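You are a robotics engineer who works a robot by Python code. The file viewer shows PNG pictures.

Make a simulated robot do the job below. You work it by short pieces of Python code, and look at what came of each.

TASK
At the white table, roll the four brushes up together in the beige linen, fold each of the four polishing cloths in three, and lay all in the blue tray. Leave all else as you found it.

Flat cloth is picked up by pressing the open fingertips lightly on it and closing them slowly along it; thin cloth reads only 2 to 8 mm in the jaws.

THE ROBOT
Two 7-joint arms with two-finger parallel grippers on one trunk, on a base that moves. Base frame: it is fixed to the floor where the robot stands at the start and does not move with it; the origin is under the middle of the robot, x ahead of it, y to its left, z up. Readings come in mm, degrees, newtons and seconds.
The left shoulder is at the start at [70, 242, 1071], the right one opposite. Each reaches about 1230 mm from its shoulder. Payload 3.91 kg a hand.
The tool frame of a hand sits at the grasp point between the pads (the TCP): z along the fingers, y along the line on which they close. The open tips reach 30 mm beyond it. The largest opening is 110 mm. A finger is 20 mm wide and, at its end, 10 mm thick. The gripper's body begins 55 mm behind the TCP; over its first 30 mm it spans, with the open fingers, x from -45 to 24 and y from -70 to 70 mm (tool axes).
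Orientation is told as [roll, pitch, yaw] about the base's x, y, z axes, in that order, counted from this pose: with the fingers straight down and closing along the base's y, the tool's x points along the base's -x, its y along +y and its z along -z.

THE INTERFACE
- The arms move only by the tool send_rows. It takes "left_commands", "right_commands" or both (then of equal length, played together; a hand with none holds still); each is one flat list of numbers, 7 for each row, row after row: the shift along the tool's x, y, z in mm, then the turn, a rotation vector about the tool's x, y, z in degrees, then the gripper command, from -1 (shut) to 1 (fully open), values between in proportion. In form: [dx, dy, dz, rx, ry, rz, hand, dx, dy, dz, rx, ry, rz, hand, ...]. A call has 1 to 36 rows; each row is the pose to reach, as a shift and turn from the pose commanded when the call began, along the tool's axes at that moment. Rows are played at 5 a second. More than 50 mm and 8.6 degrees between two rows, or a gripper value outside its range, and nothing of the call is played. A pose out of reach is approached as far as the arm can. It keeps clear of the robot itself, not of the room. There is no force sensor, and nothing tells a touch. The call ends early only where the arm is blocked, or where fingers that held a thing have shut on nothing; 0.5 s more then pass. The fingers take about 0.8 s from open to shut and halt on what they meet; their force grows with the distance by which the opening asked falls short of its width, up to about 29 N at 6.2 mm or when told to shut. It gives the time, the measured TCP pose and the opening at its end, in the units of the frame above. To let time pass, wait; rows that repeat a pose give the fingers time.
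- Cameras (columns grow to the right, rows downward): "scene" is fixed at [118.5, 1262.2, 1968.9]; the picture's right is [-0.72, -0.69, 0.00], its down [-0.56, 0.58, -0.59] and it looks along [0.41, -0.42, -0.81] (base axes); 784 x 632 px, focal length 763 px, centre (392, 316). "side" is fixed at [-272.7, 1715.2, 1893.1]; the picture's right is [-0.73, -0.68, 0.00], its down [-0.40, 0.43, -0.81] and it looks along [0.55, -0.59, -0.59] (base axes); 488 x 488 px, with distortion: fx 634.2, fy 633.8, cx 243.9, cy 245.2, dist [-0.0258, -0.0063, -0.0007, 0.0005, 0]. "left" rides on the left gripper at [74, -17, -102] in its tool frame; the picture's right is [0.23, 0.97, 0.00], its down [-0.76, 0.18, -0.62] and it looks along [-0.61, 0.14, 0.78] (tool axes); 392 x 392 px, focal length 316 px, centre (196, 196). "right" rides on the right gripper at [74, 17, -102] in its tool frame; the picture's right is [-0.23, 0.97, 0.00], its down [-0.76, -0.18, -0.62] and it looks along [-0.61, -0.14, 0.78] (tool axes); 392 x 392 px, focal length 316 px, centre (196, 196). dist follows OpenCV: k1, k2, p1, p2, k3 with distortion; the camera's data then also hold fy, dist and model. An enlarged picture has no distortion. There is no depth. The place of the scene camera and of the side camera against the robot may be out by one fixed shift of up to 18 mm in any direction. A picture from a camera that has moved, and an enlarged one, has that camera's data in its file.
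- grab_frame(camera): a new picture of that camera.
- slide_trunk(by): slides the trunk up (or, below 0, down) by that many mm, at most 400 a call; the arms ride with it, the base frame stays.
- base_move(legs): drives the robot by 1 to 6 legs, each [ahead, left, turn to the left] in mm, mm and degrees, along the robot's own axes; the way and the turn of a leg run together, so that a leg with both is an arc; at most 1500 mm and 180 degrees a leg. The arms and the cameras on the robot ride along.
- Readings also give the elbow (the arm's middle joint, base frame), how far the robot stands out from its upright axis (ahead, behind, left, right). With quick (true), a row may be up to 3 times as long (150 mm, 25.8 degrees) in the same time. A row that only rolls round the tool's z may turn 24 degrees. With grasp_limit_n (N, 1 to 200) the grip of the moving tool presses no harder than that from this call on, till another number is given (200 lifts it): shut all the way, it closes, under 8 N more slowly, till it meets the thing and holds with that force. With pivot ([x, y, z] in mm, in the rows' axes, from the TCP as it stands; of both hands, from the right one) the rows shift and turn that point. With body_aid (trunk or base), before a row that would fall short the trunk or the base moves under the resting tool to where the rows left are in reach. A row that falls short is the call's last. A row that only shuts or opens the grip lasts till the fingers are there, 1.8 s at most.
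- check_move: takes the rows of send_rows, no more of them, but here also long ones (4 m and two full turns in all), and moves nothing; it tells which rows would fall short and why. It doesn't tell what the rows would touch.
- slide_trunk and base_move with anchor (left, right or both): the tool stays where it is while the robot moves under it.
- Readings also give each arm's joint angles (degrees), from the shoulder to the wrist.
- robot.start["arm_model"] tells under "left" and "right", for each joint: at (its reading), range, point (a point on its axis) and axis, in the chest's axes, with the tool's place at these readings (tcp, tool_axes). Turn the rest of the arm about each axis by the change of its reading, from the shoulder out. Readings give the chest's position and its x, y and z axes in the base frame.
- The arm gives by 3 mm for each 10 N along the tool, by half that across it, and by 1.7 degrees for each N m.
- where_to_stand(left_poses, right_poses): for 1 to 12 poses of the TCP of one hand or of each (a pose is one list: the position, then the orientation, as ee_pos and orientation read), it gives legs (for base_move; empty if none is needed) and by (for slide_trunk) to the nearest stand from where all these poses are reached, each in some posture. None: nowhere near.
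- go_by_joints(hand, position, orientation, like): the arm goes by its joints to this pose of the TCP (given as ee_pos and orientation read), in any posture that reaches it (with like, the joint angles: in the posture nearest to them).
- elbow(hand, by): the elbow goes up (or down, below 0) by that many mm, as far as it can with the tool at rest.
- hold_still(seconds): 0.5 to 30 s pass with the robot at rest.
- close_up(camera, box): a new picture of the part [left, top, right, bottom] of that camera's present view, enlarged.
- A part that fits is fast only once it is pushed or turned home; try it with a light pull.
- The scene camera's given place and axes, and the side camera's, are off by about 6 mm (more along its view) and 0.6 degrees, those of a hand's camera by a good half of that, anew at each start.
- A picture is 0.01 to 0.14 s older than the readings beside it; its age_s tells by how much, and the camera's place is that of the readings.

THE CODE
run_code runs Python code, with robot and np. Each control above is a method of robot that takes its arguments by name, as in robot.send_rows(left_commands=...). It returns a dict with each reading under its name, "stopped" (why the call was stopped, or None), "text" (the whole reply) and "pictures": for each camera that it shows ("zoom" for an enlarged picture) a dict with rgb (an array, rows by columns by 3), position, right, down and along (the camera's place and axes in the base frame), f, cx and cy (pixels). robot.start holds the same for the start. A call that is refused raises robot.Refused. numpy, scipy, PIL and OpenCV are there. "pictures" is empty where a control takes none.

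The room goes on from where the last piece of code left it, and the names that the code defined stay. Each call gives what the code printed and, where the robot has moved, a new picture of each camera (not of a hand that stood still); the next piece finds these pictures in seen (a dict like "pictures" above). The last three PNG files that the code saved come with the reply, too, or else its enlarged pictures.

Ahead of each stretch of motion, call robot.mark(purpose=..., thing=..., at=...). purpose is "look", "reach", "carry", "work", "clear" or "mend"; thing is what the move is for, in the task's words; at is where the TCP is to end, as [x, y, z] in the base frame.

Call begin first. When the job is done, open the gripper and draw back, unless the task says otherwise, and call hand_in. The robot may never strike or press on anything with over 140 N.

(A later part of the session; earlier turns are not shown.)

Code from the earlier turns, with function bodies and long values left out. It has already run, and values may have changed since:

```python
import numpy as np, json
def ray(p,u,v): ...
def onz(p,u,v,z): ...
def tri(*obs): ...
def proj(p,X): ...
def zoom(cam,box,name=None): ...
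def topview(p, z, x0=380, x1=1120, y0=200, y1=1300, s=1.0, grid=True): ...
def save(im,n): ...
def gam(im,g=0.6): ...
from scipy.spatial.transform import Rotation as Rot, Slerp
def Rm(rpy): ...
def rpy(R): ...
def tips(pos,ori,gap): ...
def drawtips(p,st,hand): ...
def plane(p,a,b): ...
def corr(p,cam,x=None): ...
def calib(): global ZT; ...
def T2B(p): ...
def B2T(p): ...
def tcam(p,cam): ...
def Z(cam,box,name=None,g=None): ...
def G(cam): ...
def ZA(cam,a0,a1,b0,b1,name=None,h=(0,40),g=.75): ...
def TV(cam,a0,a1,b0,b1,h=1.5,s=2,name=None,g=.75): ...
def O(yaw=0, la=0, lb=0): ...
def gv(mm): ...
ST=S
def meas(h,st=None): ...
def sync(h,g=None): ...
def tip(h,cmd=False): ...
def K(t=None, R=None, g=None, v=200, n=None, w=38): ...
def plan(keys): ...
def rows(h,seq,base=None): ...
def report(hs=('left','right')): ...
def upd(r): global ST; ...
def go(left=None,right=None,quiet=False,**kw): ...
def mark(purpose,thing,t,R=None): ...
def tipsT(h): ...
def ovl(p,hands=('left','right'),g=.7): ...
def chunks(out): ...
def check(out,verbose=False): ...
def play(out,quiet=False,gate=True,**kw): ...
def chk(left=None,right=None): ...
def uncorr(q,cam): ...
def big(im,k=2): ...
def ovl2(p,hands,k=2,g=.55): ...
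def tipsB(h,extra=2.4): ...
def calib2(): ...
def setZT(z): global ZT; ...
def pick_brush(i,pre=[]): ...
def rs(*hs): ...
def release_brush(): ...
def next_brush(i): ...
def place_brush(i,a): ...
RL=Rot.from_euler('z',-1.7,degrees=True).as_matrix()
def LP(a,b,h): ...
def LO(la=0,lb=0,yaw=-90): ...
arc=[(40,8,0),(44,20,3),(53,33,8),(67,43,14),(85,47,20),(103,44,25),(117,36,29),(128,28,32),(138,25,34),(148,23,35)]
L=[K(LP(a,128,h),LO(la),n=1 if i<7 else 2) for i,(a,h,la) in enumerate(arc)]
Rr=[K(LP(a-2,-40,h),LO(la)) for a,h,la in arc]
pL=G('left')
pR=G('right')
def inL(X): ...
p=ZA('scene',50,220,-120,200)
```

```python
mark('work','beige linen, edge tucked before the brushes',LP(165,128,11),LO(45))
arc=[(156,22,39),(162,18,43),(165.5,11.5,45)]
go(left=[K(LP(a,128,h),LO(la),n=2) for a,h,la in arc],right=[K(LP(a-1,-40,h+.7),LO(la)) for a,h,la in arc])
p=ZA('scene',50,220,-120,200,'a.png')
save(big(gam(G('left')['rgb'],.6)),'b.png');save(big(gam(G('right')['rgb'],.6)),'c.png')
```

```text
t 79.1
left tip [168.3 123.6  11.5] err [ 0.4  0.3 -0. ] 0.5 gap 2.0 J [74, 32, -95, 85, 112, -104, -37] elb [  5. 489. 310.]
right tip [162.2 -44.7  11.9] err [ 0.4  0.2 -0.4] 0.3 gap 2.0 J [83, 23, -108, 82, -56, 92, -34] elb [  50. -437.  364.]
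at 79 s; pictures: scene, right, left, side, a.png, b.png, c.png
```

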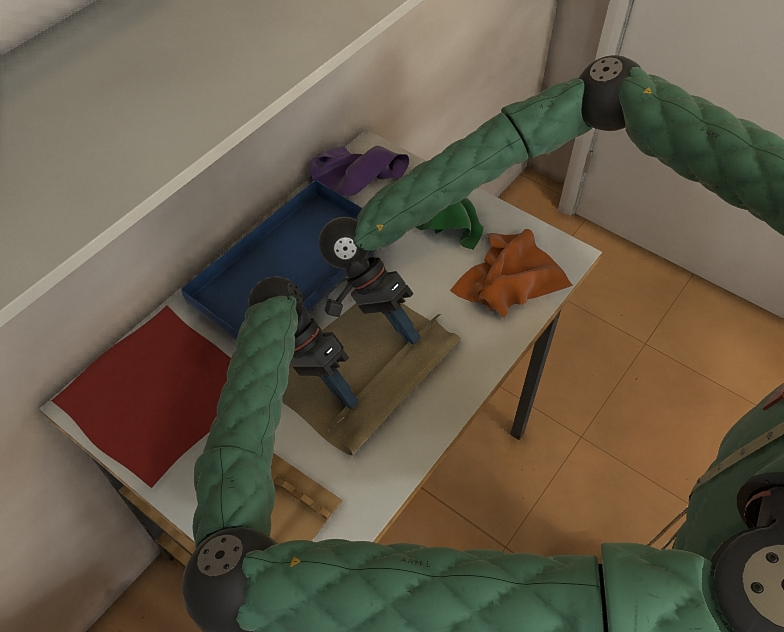

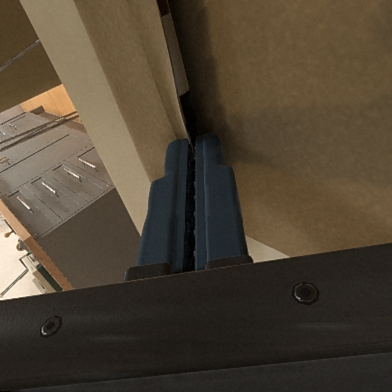

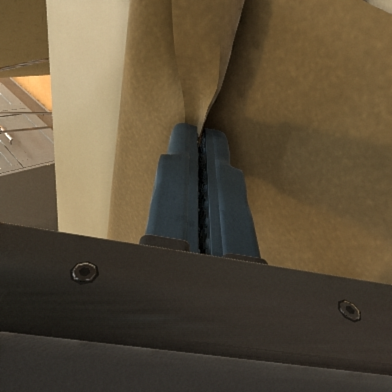

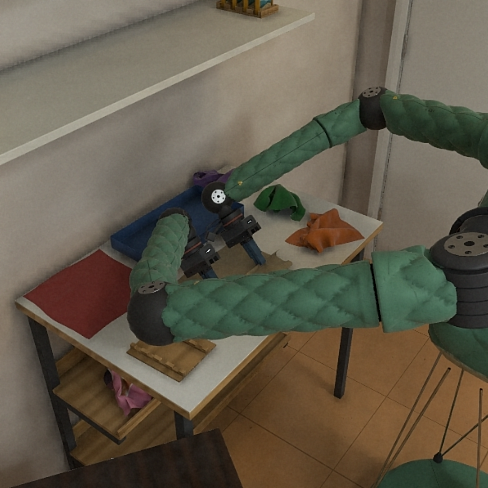

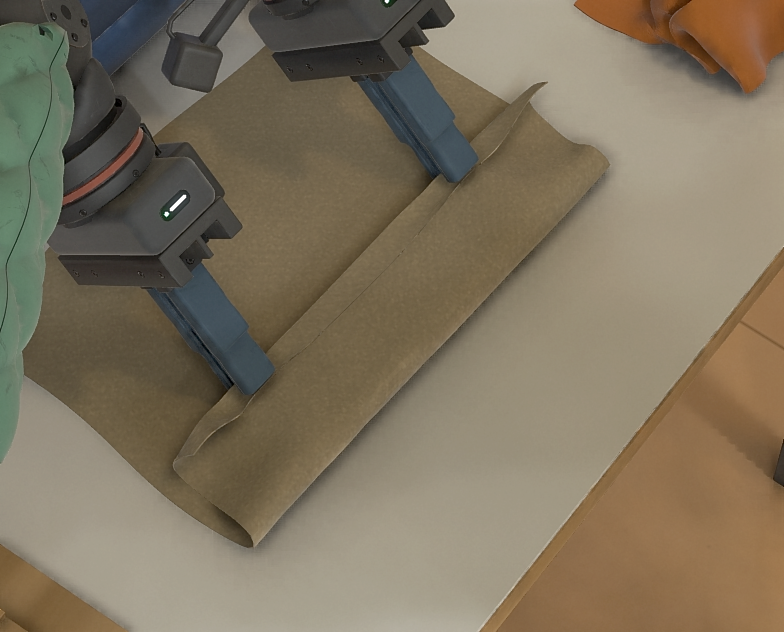

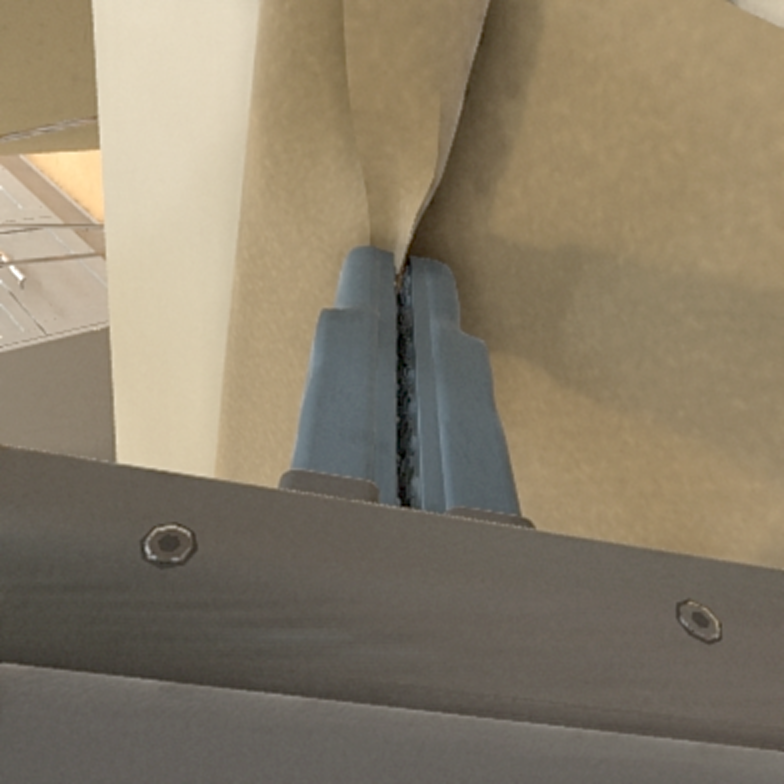

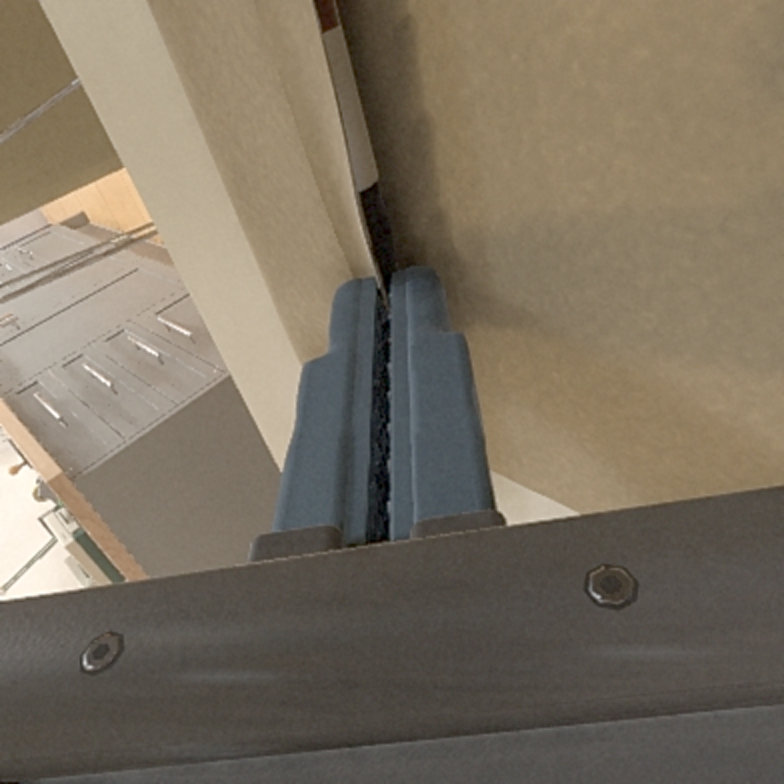

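```python
p=ZA('scene',50,220,-120,200)
print('rear fold',inL(onz(p,254,546,3)),inL(onz(p,608,165,4)), inL(onz(G('left'),126,10,8)),inL(onz(G('left'),108,230,8)))
print('front',inL(onz(G('right'),183,70,9)))
mark('reach','brushes in the beige linen',LP(135,110,4),LO(0))
go(left=[K(LP(162,128,15),g=12,n=1),K(LP(160.5,128,16.5),g=14,n=1),K(LP(170,128,24),n=1),K(LP(184,128,38),LO(42),g=25,n=1),K(LP(170,124,55),LO(25),g=55),K(LP(138,115,48),LO(0),g=86)])
p=ZA('scene',50,220,-120,200,'a.png')
save(big(gam(G('left')['rgb'],.6)),'b.png');save(big(gam(G('right')['rgb'],.6)),'c.png')
```

```text
rear fold [109.4 194.8   3. ] [106.9 -99.6   4. ] [ 98.3 167.    8. ] [100.9  13.1   8. ]
front [168.5  -0.3   9. ]
t 81.9
left tip [139.6 111.2  48.3] err [-0.5  0.1  0.3] 0.6 gap 86.0 J [80, 43, -97, 116, 76, -82, -17] elb [-41. 572. 360.]
at 82 s; pictures: scene, left, side, a.png, b.png, c.png
```

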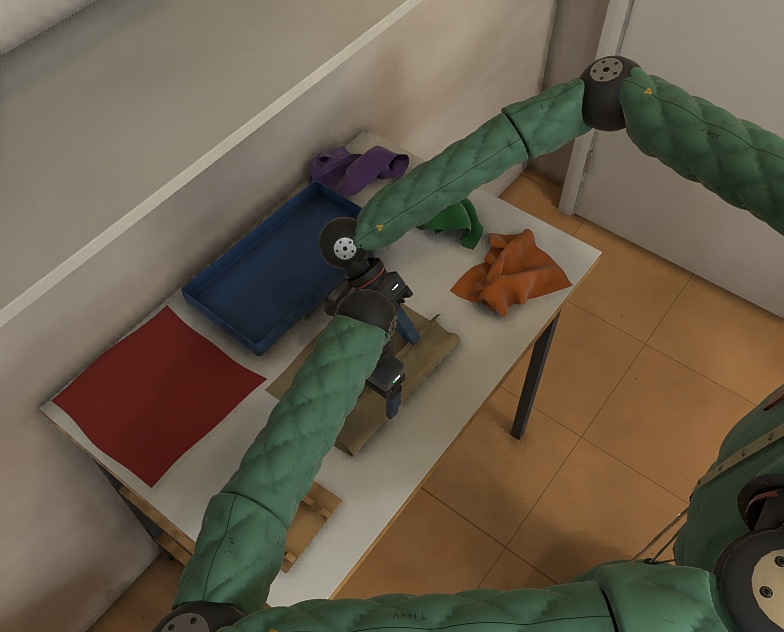

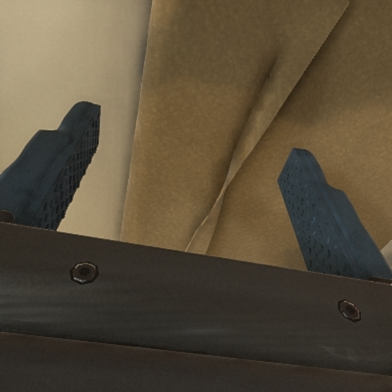

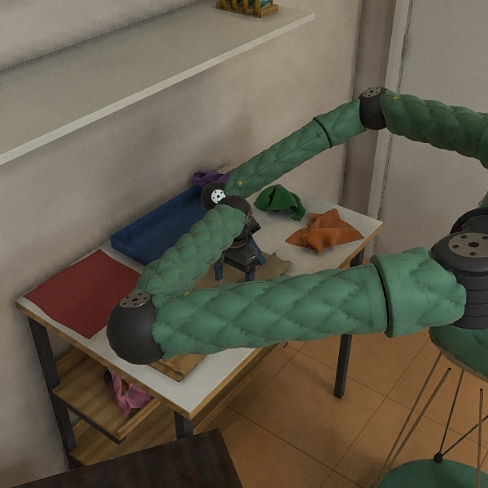

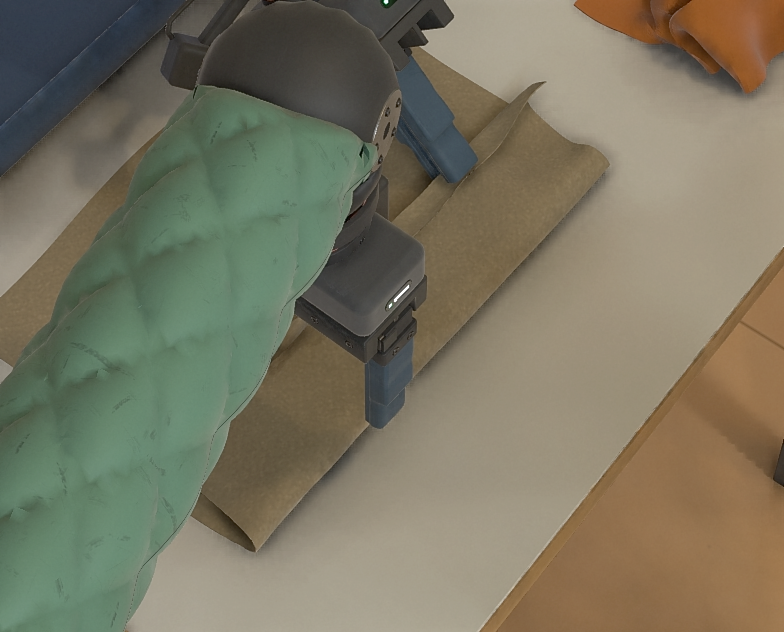

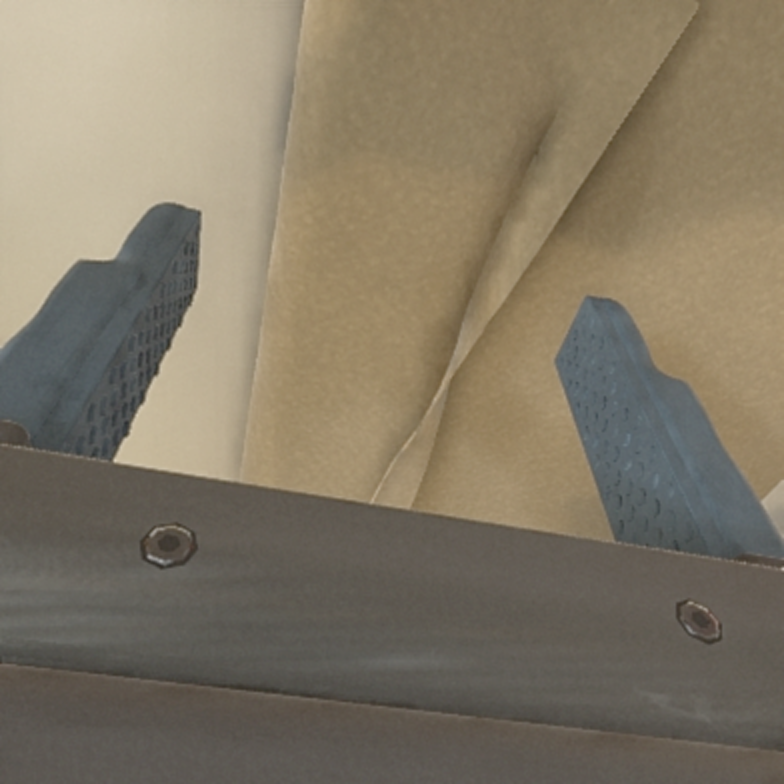

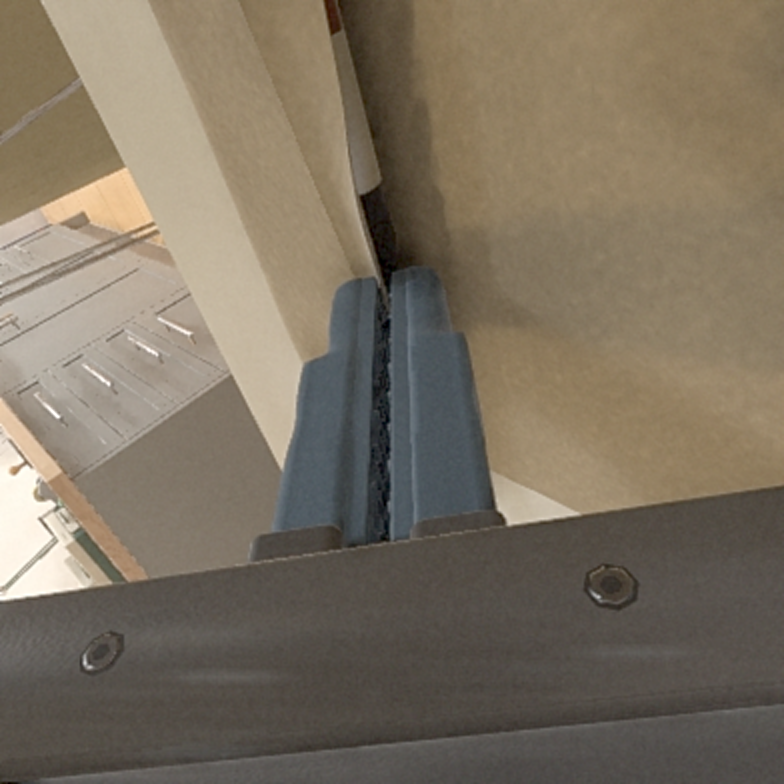

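```python
pL=G('left');pR=G('right');pS=G('side')
for uv in[(349,3),(300,78),(270,122),(222,190),(277,55),(250,125),(207,255)]: print(uv,[inL(onz(pL,*uv,h)).tolist() for h in(3,10,20)])
print('rear',inL(onz(pL,151,5,8)),inL(onz(pL,121,238,8)))
print('front brush silhouette',[inL(onz(pR,183,70,h)).tolist() for h in (3,7,12)],inL(pR['position']))
ZA('side',80,220,20,220,'a.png',g=.6);Z('scene',[325,410,385,470],'b.png',.6)
```

```text
(349, 3) [[196.8, 182.9, 3.0], [193.7, 183.0, 10.0], [189.3, 183.2, 20.0]]
(300, 78) [[189.2, 144.8, 3.0], [186.4, 146.5, 10.0], [182.4, 148.8, 20.0]]
(270, 122) [[182.8, 116.8, 3.0], [180.3, 119.6, 10.0], [176.7, 123.5, 20.0]]
(222, 190) [[169.3, 61.3, 3.0], [167.3, 66.3, 10.0], [164.5, 73.4, 20.0]]
(277, 55) [[172.3, 153.0, 3.0], [170.2, 154.3, 10.0], [167.2, 156.2, 20.0]]
(250, 125) [[171.9, 112.2, 3.0], [169.8, 115.2, 10.0], [166.8, 119.4, 20.0]]
(207, 255) [[176.2, -6.3, 3.0], [173.9, 1.3, 10.0], [170.7, 12.3, 20.0]]
rear [105.4 160.9   8. ] [105.6   3.    8. ]
front brush silhouette [[160.0, -2.6, 3.0], [165.0, -0.8, 7.0], [171.2, 1.5, 12.0]] [268.7  36.9  90. ]
at 82 s; pictures: a.png, b.png
```

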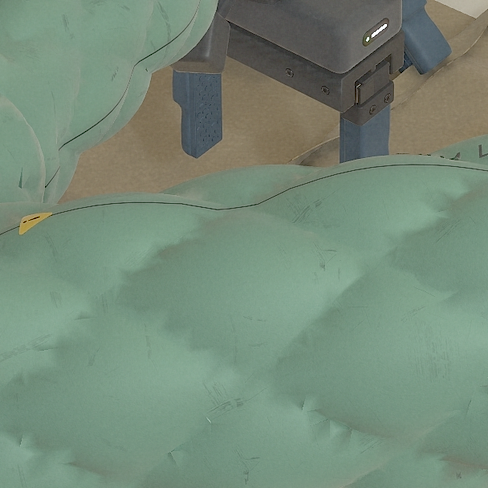

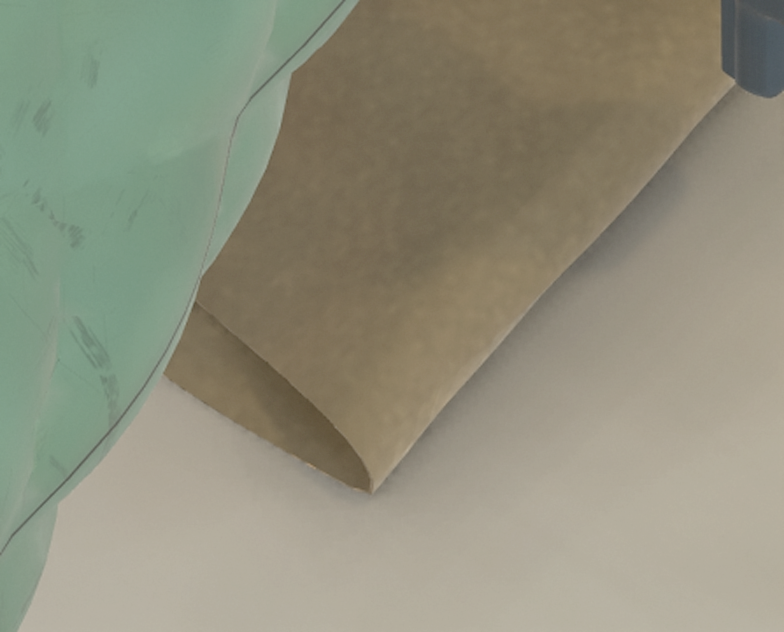

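```python
rs()
BL,BRt=110,-8;LL,LR=8,-14
go(left=[K(LP(135,112,30),LO(0,5),g=76,n=2),K(LP(134,BL,14),LO(0,LL),g=70,n=2),K(LP(133.5,BL,5.5),g=68,n=2)])
save(big(gam(G('left')['rgb'],.6)),'a.png')
mark('reach','brushes in the beige linen',LP(133.5,BRt,5),LO(0,LR))
go(right=[K(LP(161,-40,15.5),g=12,n=1),K(LP(159.5,-40,17),g=14,n=1),K(LP(169,-40,24),n=1),K(LP(184,-40,38),LO(42),g=25,n=1),K(LP(170,-30,52),LO(25,-8),g=55),K(LP(138,-12,42),LO(0,LR),g=76)])
save(big(gam(G('right')['rgb'],.6)),'b.png');p=ZA('scene',50,220,-120,200,'c.png')
```

```text
t 83.6
left tip [135.1 106.4   5.5] err [-0.3  0.6 -0. ] 0.4 gap 66.9 J [74, 46, -95, 115, 75, -72, -21] elb [-65. 590. 328.]
t 86.3
right tip [136.6 -16.6  42.6] err [ 0.3 -0.6  0.6] 0.2 gap 75.9 J [90, 34, -111, 114, -97, 57, -8] elb [  12. -529.  430.]
at 87 s; pictures: scene, right, left, side, a.png, b.png, c.png
```

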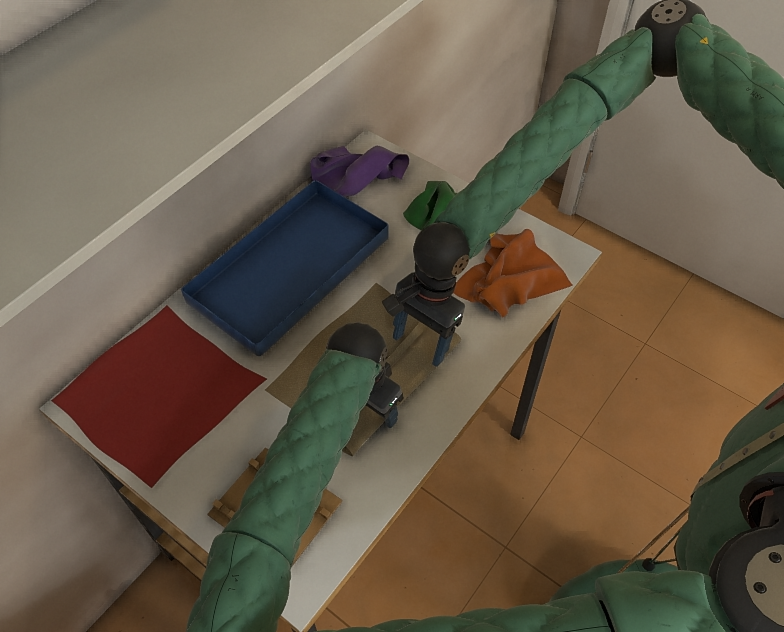

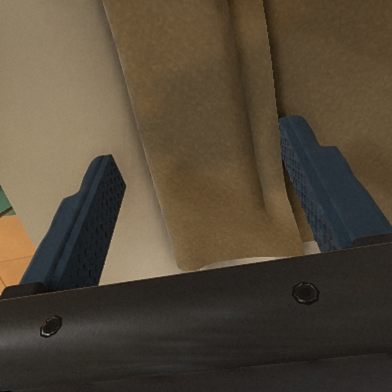

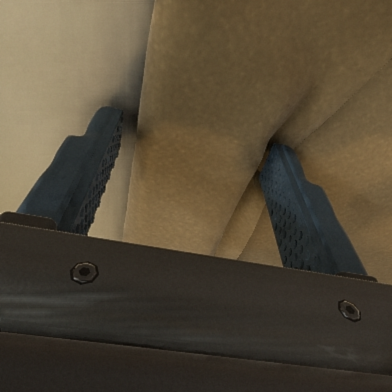

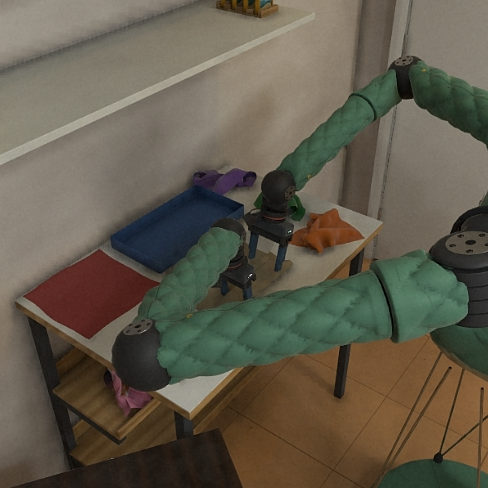

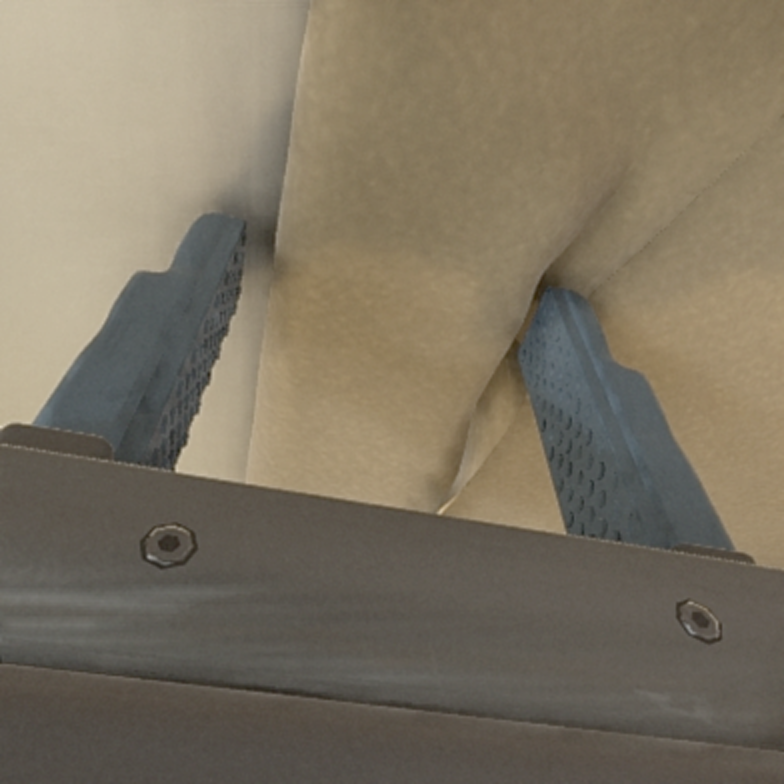

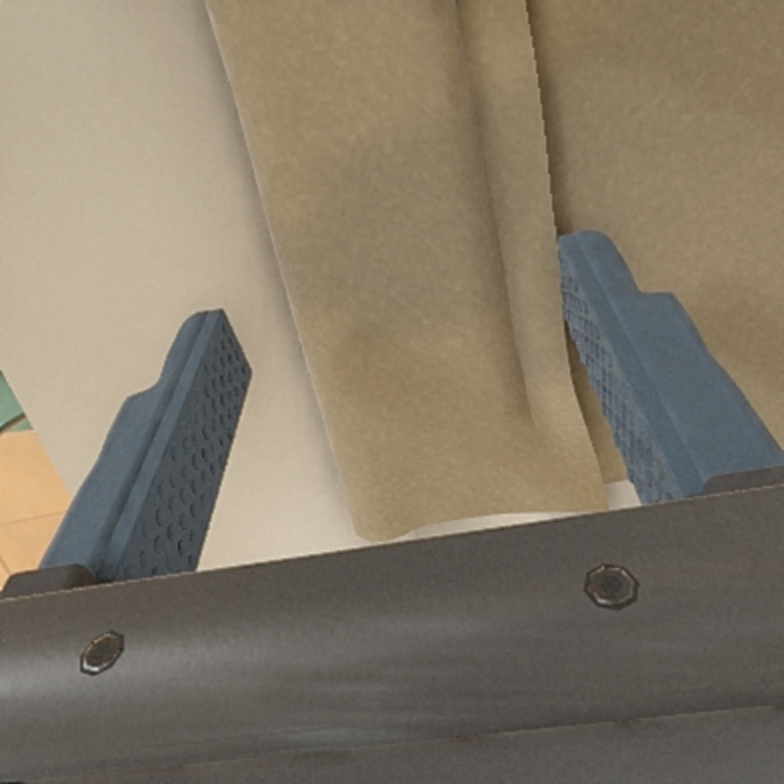

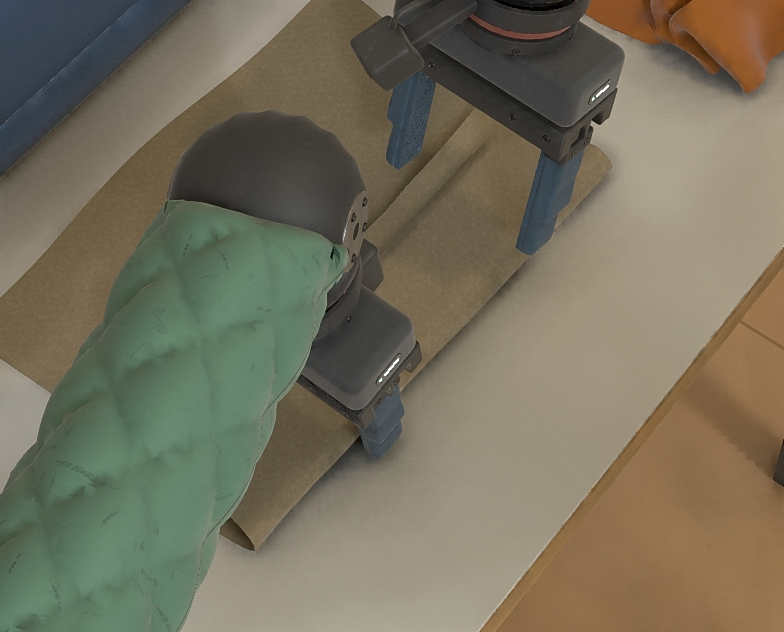

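```python
rs('right')
go(right=[K(LP(135,-10,24),g=70,n=1),K(LP(134,BRt,12),g=68,n=1),K(LP(133.5,BRt,5.8),n=1)],quiet=True)
mark('work','brushes rolled in the beige linen',LP(120,BL,5),LO(0,LL))
rs()
def sq(g): return 104+g/2
L=[K(LP(134,BL,4.6),g=60,n=1)];Rr=[K(LP(134,BRt,5.4),g=60)]
for g in(56,52,48,44,40,36,32):
    L.append(K(LP(sq(g),BL,4.6),g=g,n=1));Rr.append(K(LP(sq(g),BRt,5.4),g=g))
go(left=L,right=Rr,grasp_limit_n=10)
save(big(gam(G('left')['rgb'],.6)),'a.png');save(big(gam(G('right')['rgb'],.6)),'b.png');p=ZA('scene',50,220,-120,200,'c.png')
```

```text
t 89.8
left tip [121.7 106.2   3.6] err [-0.1 -0.3 -1. ] 0.3 gap 41.2 J [75, 46, -96, 116, 75, -72, -20] elb [-65. 593. 330.]
right tip [118.1 -11.2   5.1] err [-0.3  0.4 -0.3] 0.0 gap 41.4 J [88, 33, -112, 114, -101, 55, -6] elb [  16. -523.  408.]
at 91 s; pictures: scene, right, left, side, a.png, b.png, c.png
```

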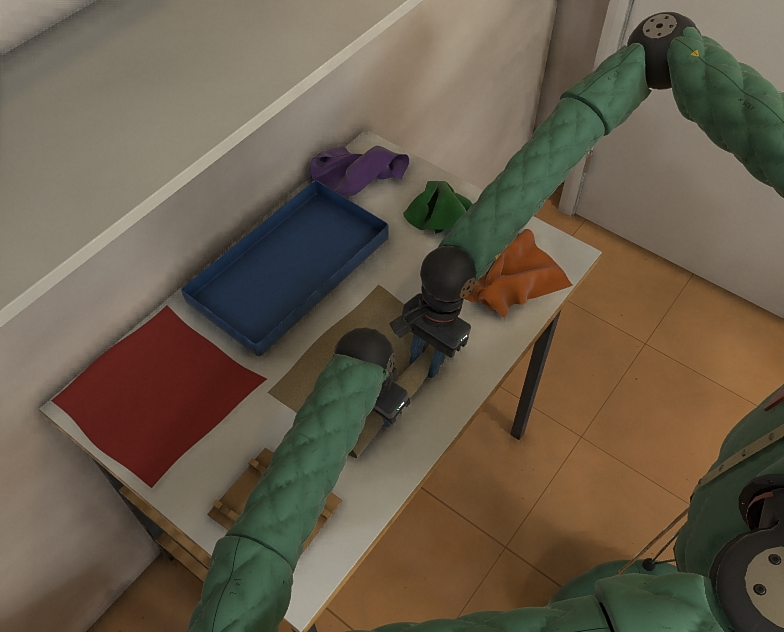

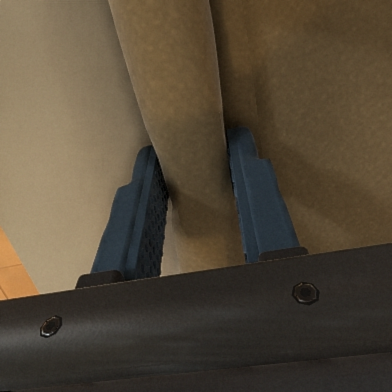

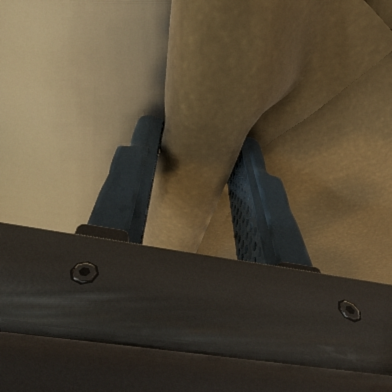

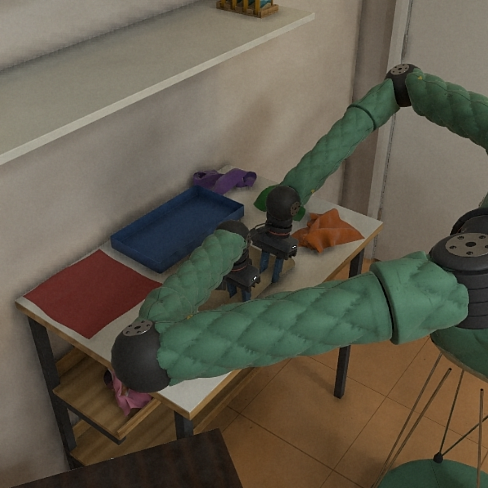

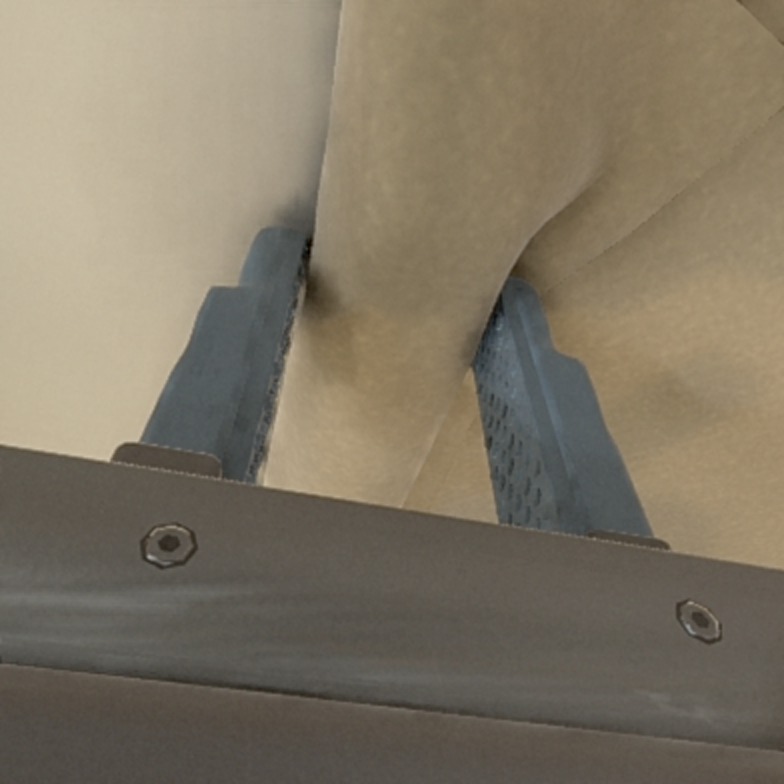

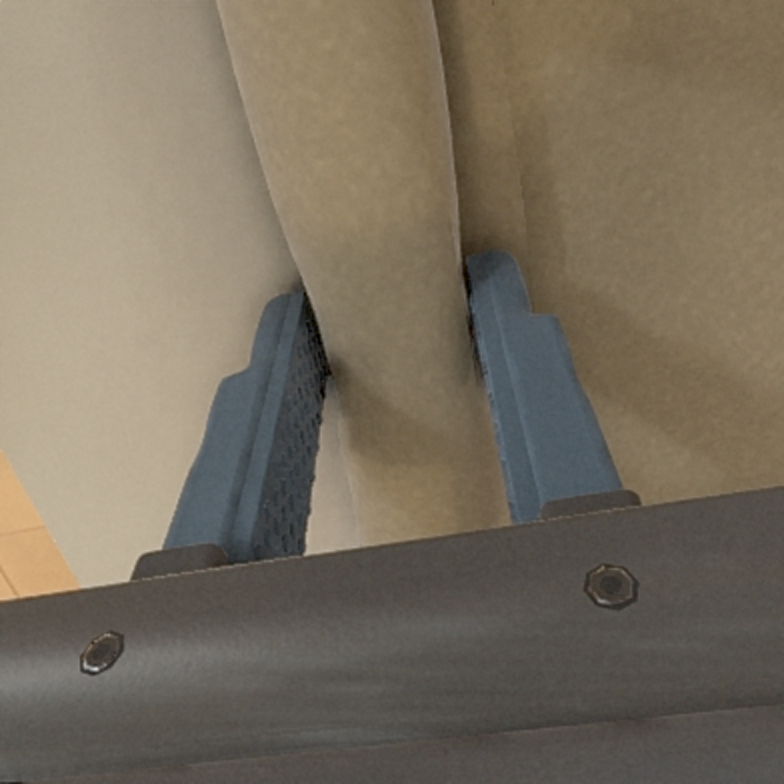

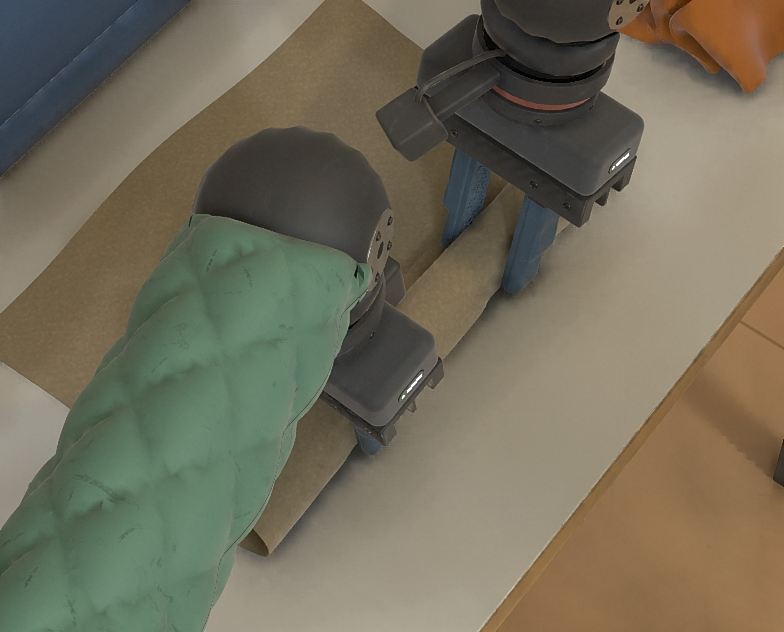

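```python
def ev(th): 
    t=np.radians(th);return np.array([np.sin(t),np.cos(t)]),np.array([np.cos(t),-np.sin(t)])   # up along the fingers, toward the front finger
LAT={'left':(BL,LL),'right':(BRt,LR)}
def RK(h,ah,th,g=None,n=1):
    b,l=LAT[h];return K(LP(ah[0],b,ah[1]),LO(th,l),g=g,n=n)
def pivot_front(h,piv,half,th):
    u,f=ev(th);return np.array(piv)-f*half+u*10*abs(np.sin(np.radians(LAT[h][1])))
pv=(120+30.7,2.8)
ths=[4,10,17,25,33,41,48,53,55]
go(left=[RK('left',pivot_front('left',(pv[0],pv[1]+.02*t),30.7,t),t) for t in ths],right=[RK('right',pivot_front('right',(pv[0],pv[1]+.02*t),30.7,t),t) for t in ths])
def views(a0=50,a1=250):
    save(big(gam(G('left')['rgb'],.6)),'a.png');save(big(gam(G('right')['rgb'],.6)),'b.png');return ZA('scene',a0,a1,-120,200,'c.png',g=.65)
p=views()
```

```text
t 92.9
left tip [136.6 105.4  30.1] err [ 0.4 -0.6  0.3] 0.2 gap 32.5 J [72, 34, -93, 86, 124, -103, -34] elb [ -6. 500. 294.]
right tip [132.7 -12.2  30.4] err [-0.7 -0.3 -0. ] 0.2 gap 32.8 J [79, 26, -104, 84, -44, 87, -32] elb [  34. -463.  332.]
at 93 s; pictures: scene, right, left, side, a.png, b.png, c.png
```

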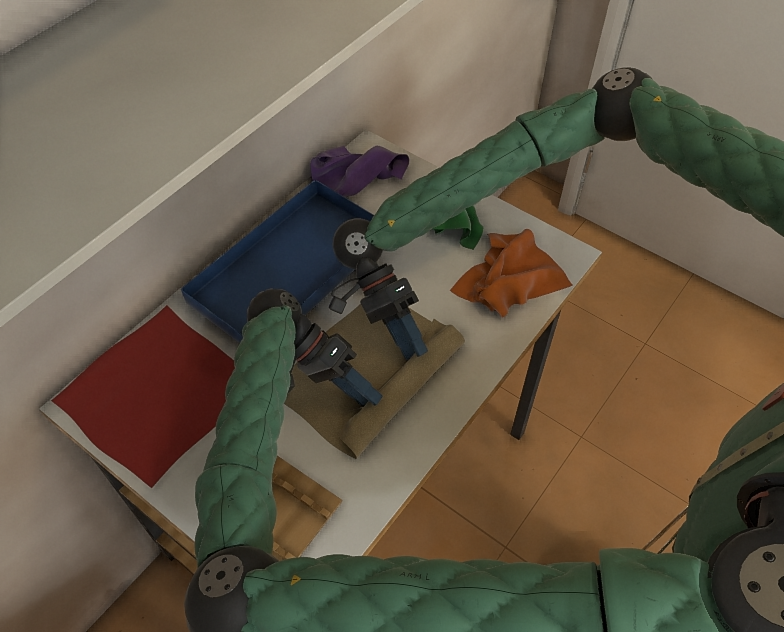

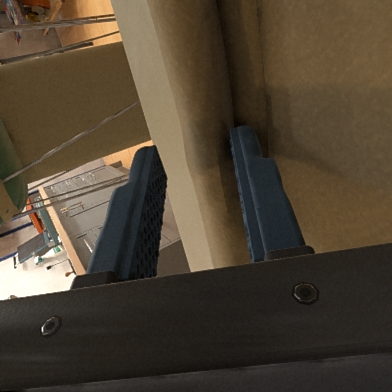

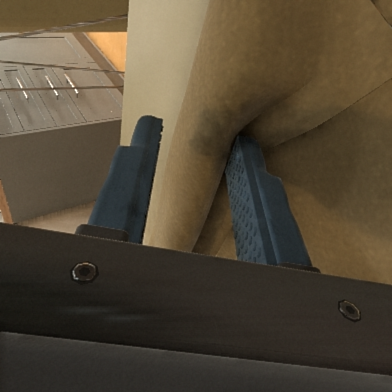

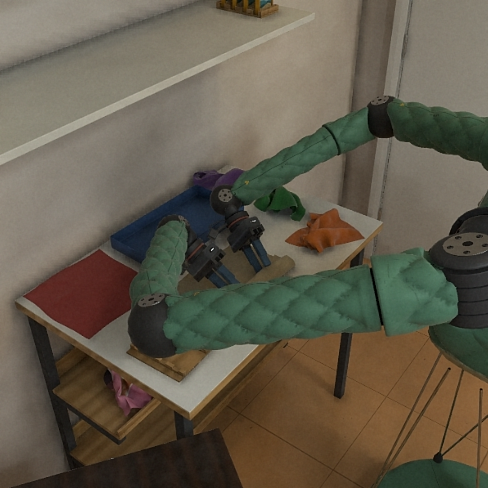

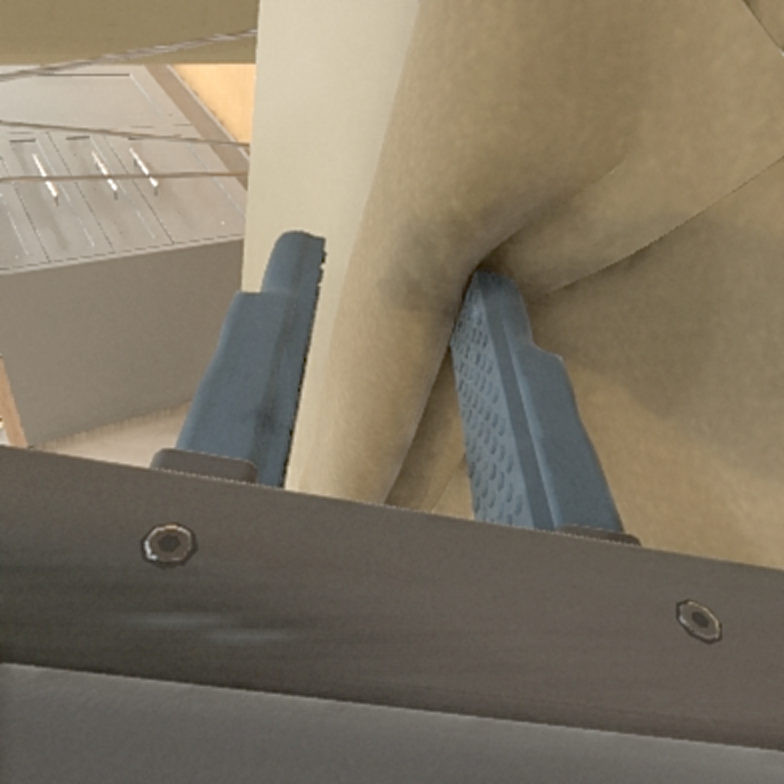

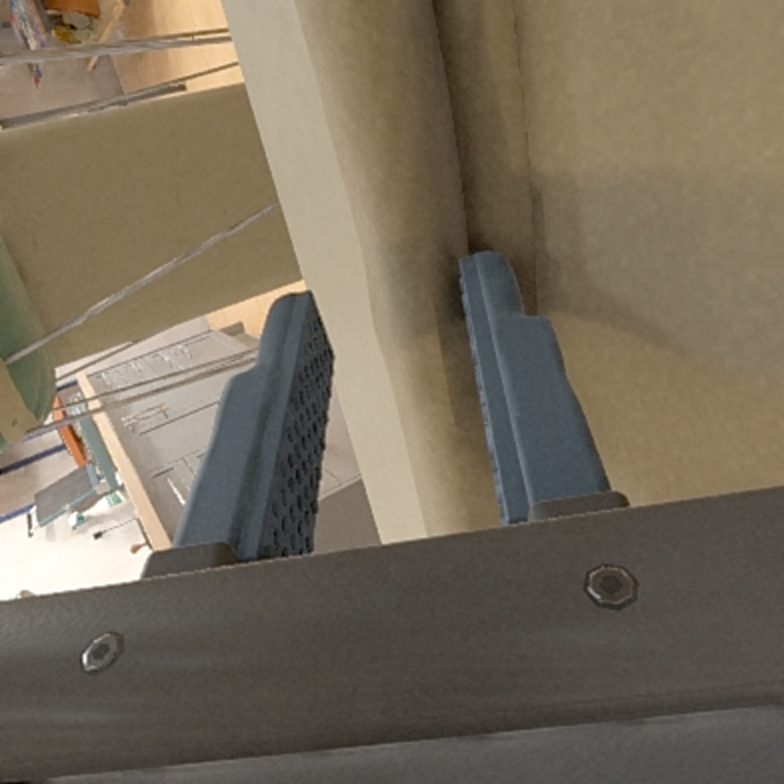

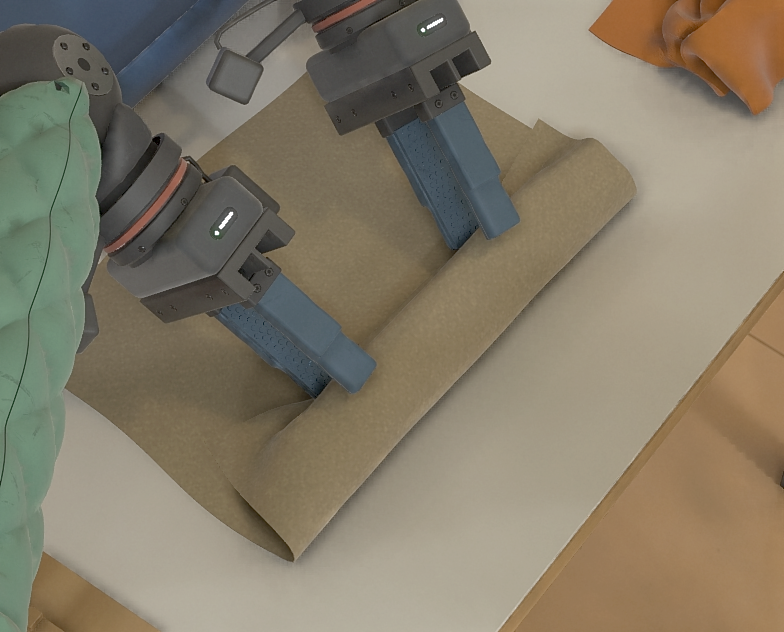

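```python
p=ZA('scene',80,330,-130,220,'a.png')
print('far corners',inL(onz(G('scene'),380,286,1)),inL(onz(G('scene'),268,388,1)))
rs()
mark('reach','far edge of the beige linen',LP(282,128,1),LO(0))
tl=inL(tip('left'));tr=inL(tip('right'))
go(left=[K(LP(tl[0]+14,BL,tl[2]+12),n=1),K(LP(tl[0]+40,BL+3,tl[2]+30),LO(48,7),n=1),K(LP(240,122,58),LO(22,3)),K(LP(280,128,28),LO(0))],
   right=[K(LP(tr[0]+14,BRt,tr[2]+12)),K(LP(tr[0]+40,BRt-4,tr[2]+30),LO(48,-13)),K(LP(240,-30,58),LO(22,-6)),K(LP(280,-40,28),LO(0))],grasp_limit_n=200)
TV('left',200,340,40,220,h=1,s=4,name='a.png');TV('right',200,340,-130,60,h=1,s=4,name='b.png');ZA('scene',80,200,-120,200,'c.png',g=.65)
```

```text
far corners [ 298.4 -104.1    1. ] [306.6 190.8   1. ]
t 95.8
left tip [282.4 119.8  26.8] err [ 0.   0.  -1.2] 0.2 gap 32.5 J [81, 37, -97, 95, 81, -78, -32] elb [ -4. 523. 364.]
right tip [277.7 -48.   27.6] err [ 0.3  0.2 -0.4] 0.3 gap 32.5 J [93, 26, -114, 93, -89, 67, -22] elb [  47. -458.  448.]
at 96 s; pictures: scene, right, left, side, a.png, b.png, c.png
```

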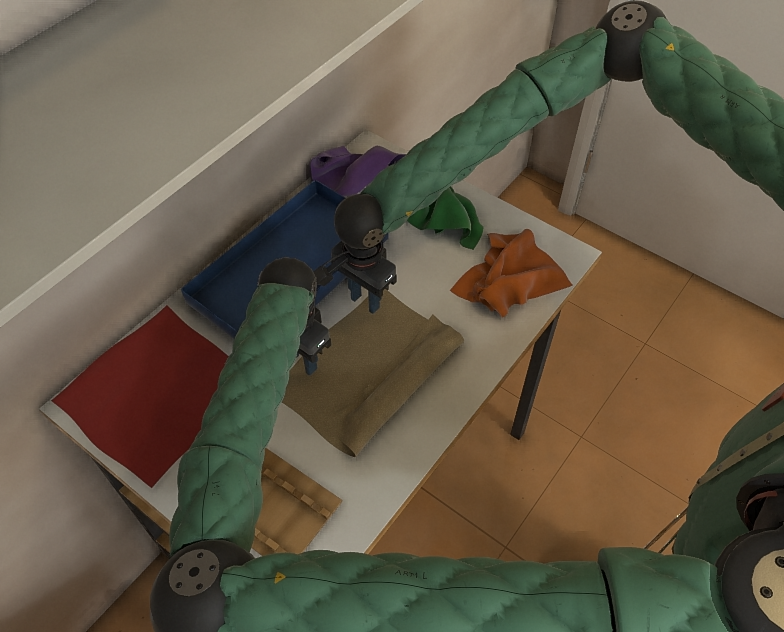

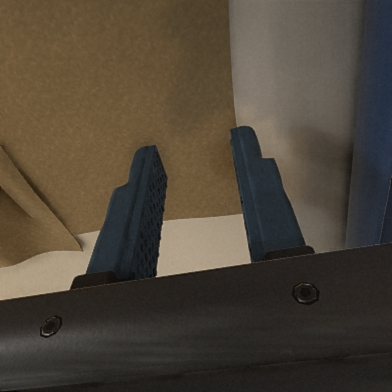

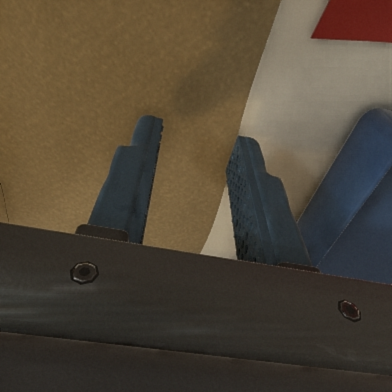

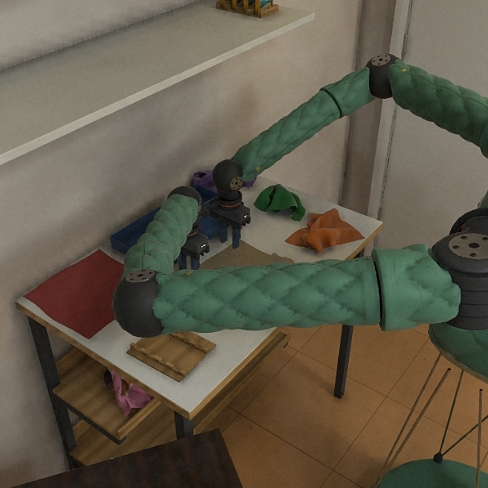

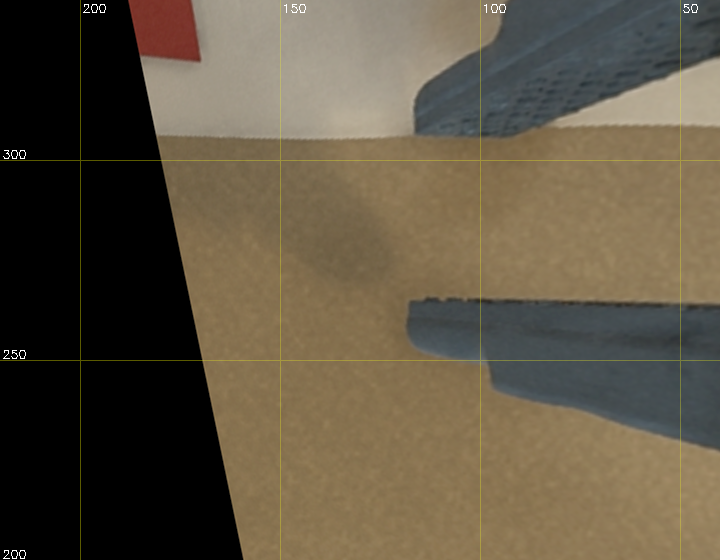

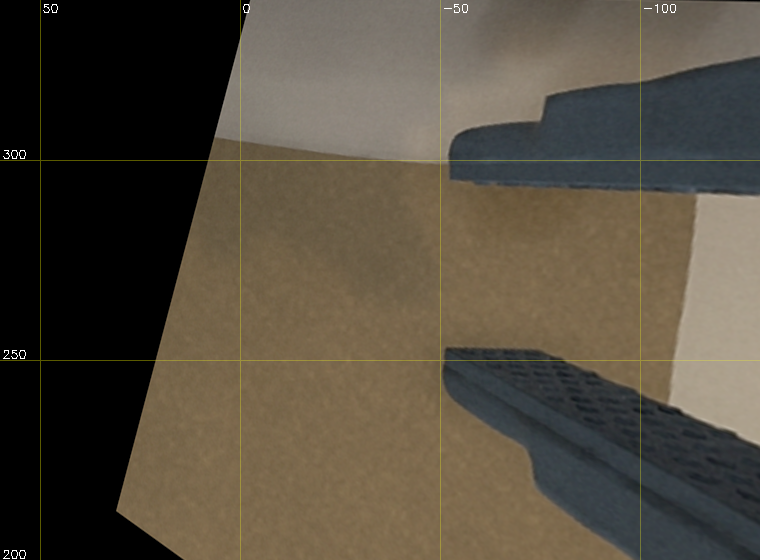

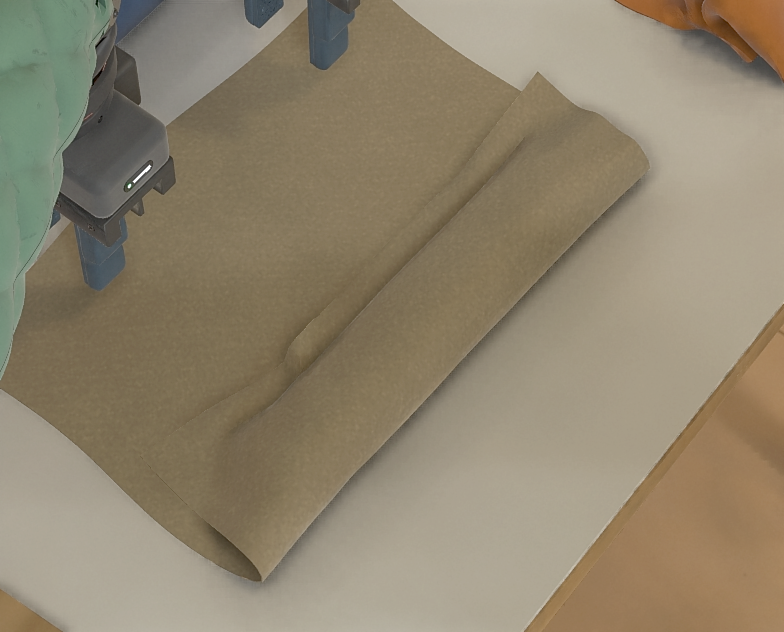

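```python
def pinch(PT_,R_,g0=32,hp=-0.8,pre=None,quiet=False):
    # PT_: hand -> (a,b); press the open tips on the cloth and close along it
    ks={}
    for h,ab in PT_.items():
        ks[h]=(pre or {}).get(h,[])+[K([*ab,12],R_[h],g=g0,v=120),K([*ab,4],n=1),K([*ab,hp],n=1),K([*ab,hp-.1],n=1)]
        for i,f in enumerate((.8,.6,.4,.2,0,0,0)): ks[h].append(K([*ab,hp+(.15 if i%2 else -.15)],g=g0*f,n=1))
    return go(quiet=quiet,**ks)
rs()
pinch({'left':LP(285.2,128,0)[:2],'right':LP(284.3,-40,0)[:2]},{'left':LO(0),'right':LO(0)})
assert min(ST['left_finger_gap'],ST['right_finger_gap'])>1
save(big(gam(G('left')['rgb'],.6)),'a.png');save(big(gam(G('right')['rgb'],.6)),'b.png')
```

```text
t 104.1
left tip [287.8 119.    0.6] err [ 0.2 -0.3  1.6] 0.4 gap 7.3 J [79, 36, -97, 93, 80, -76, -33] elb [ -3. 518. 348.]
right tip [281.7 -47.7   1.1] err [0.1 0.9 2.1] 0.5 gap 6.2 J [91, 25, -114, 91, -90, 66, -22] elb [  51. -449.  432.]
at 104 s; pictures: scene, right, left, side, a.png, b.png
```

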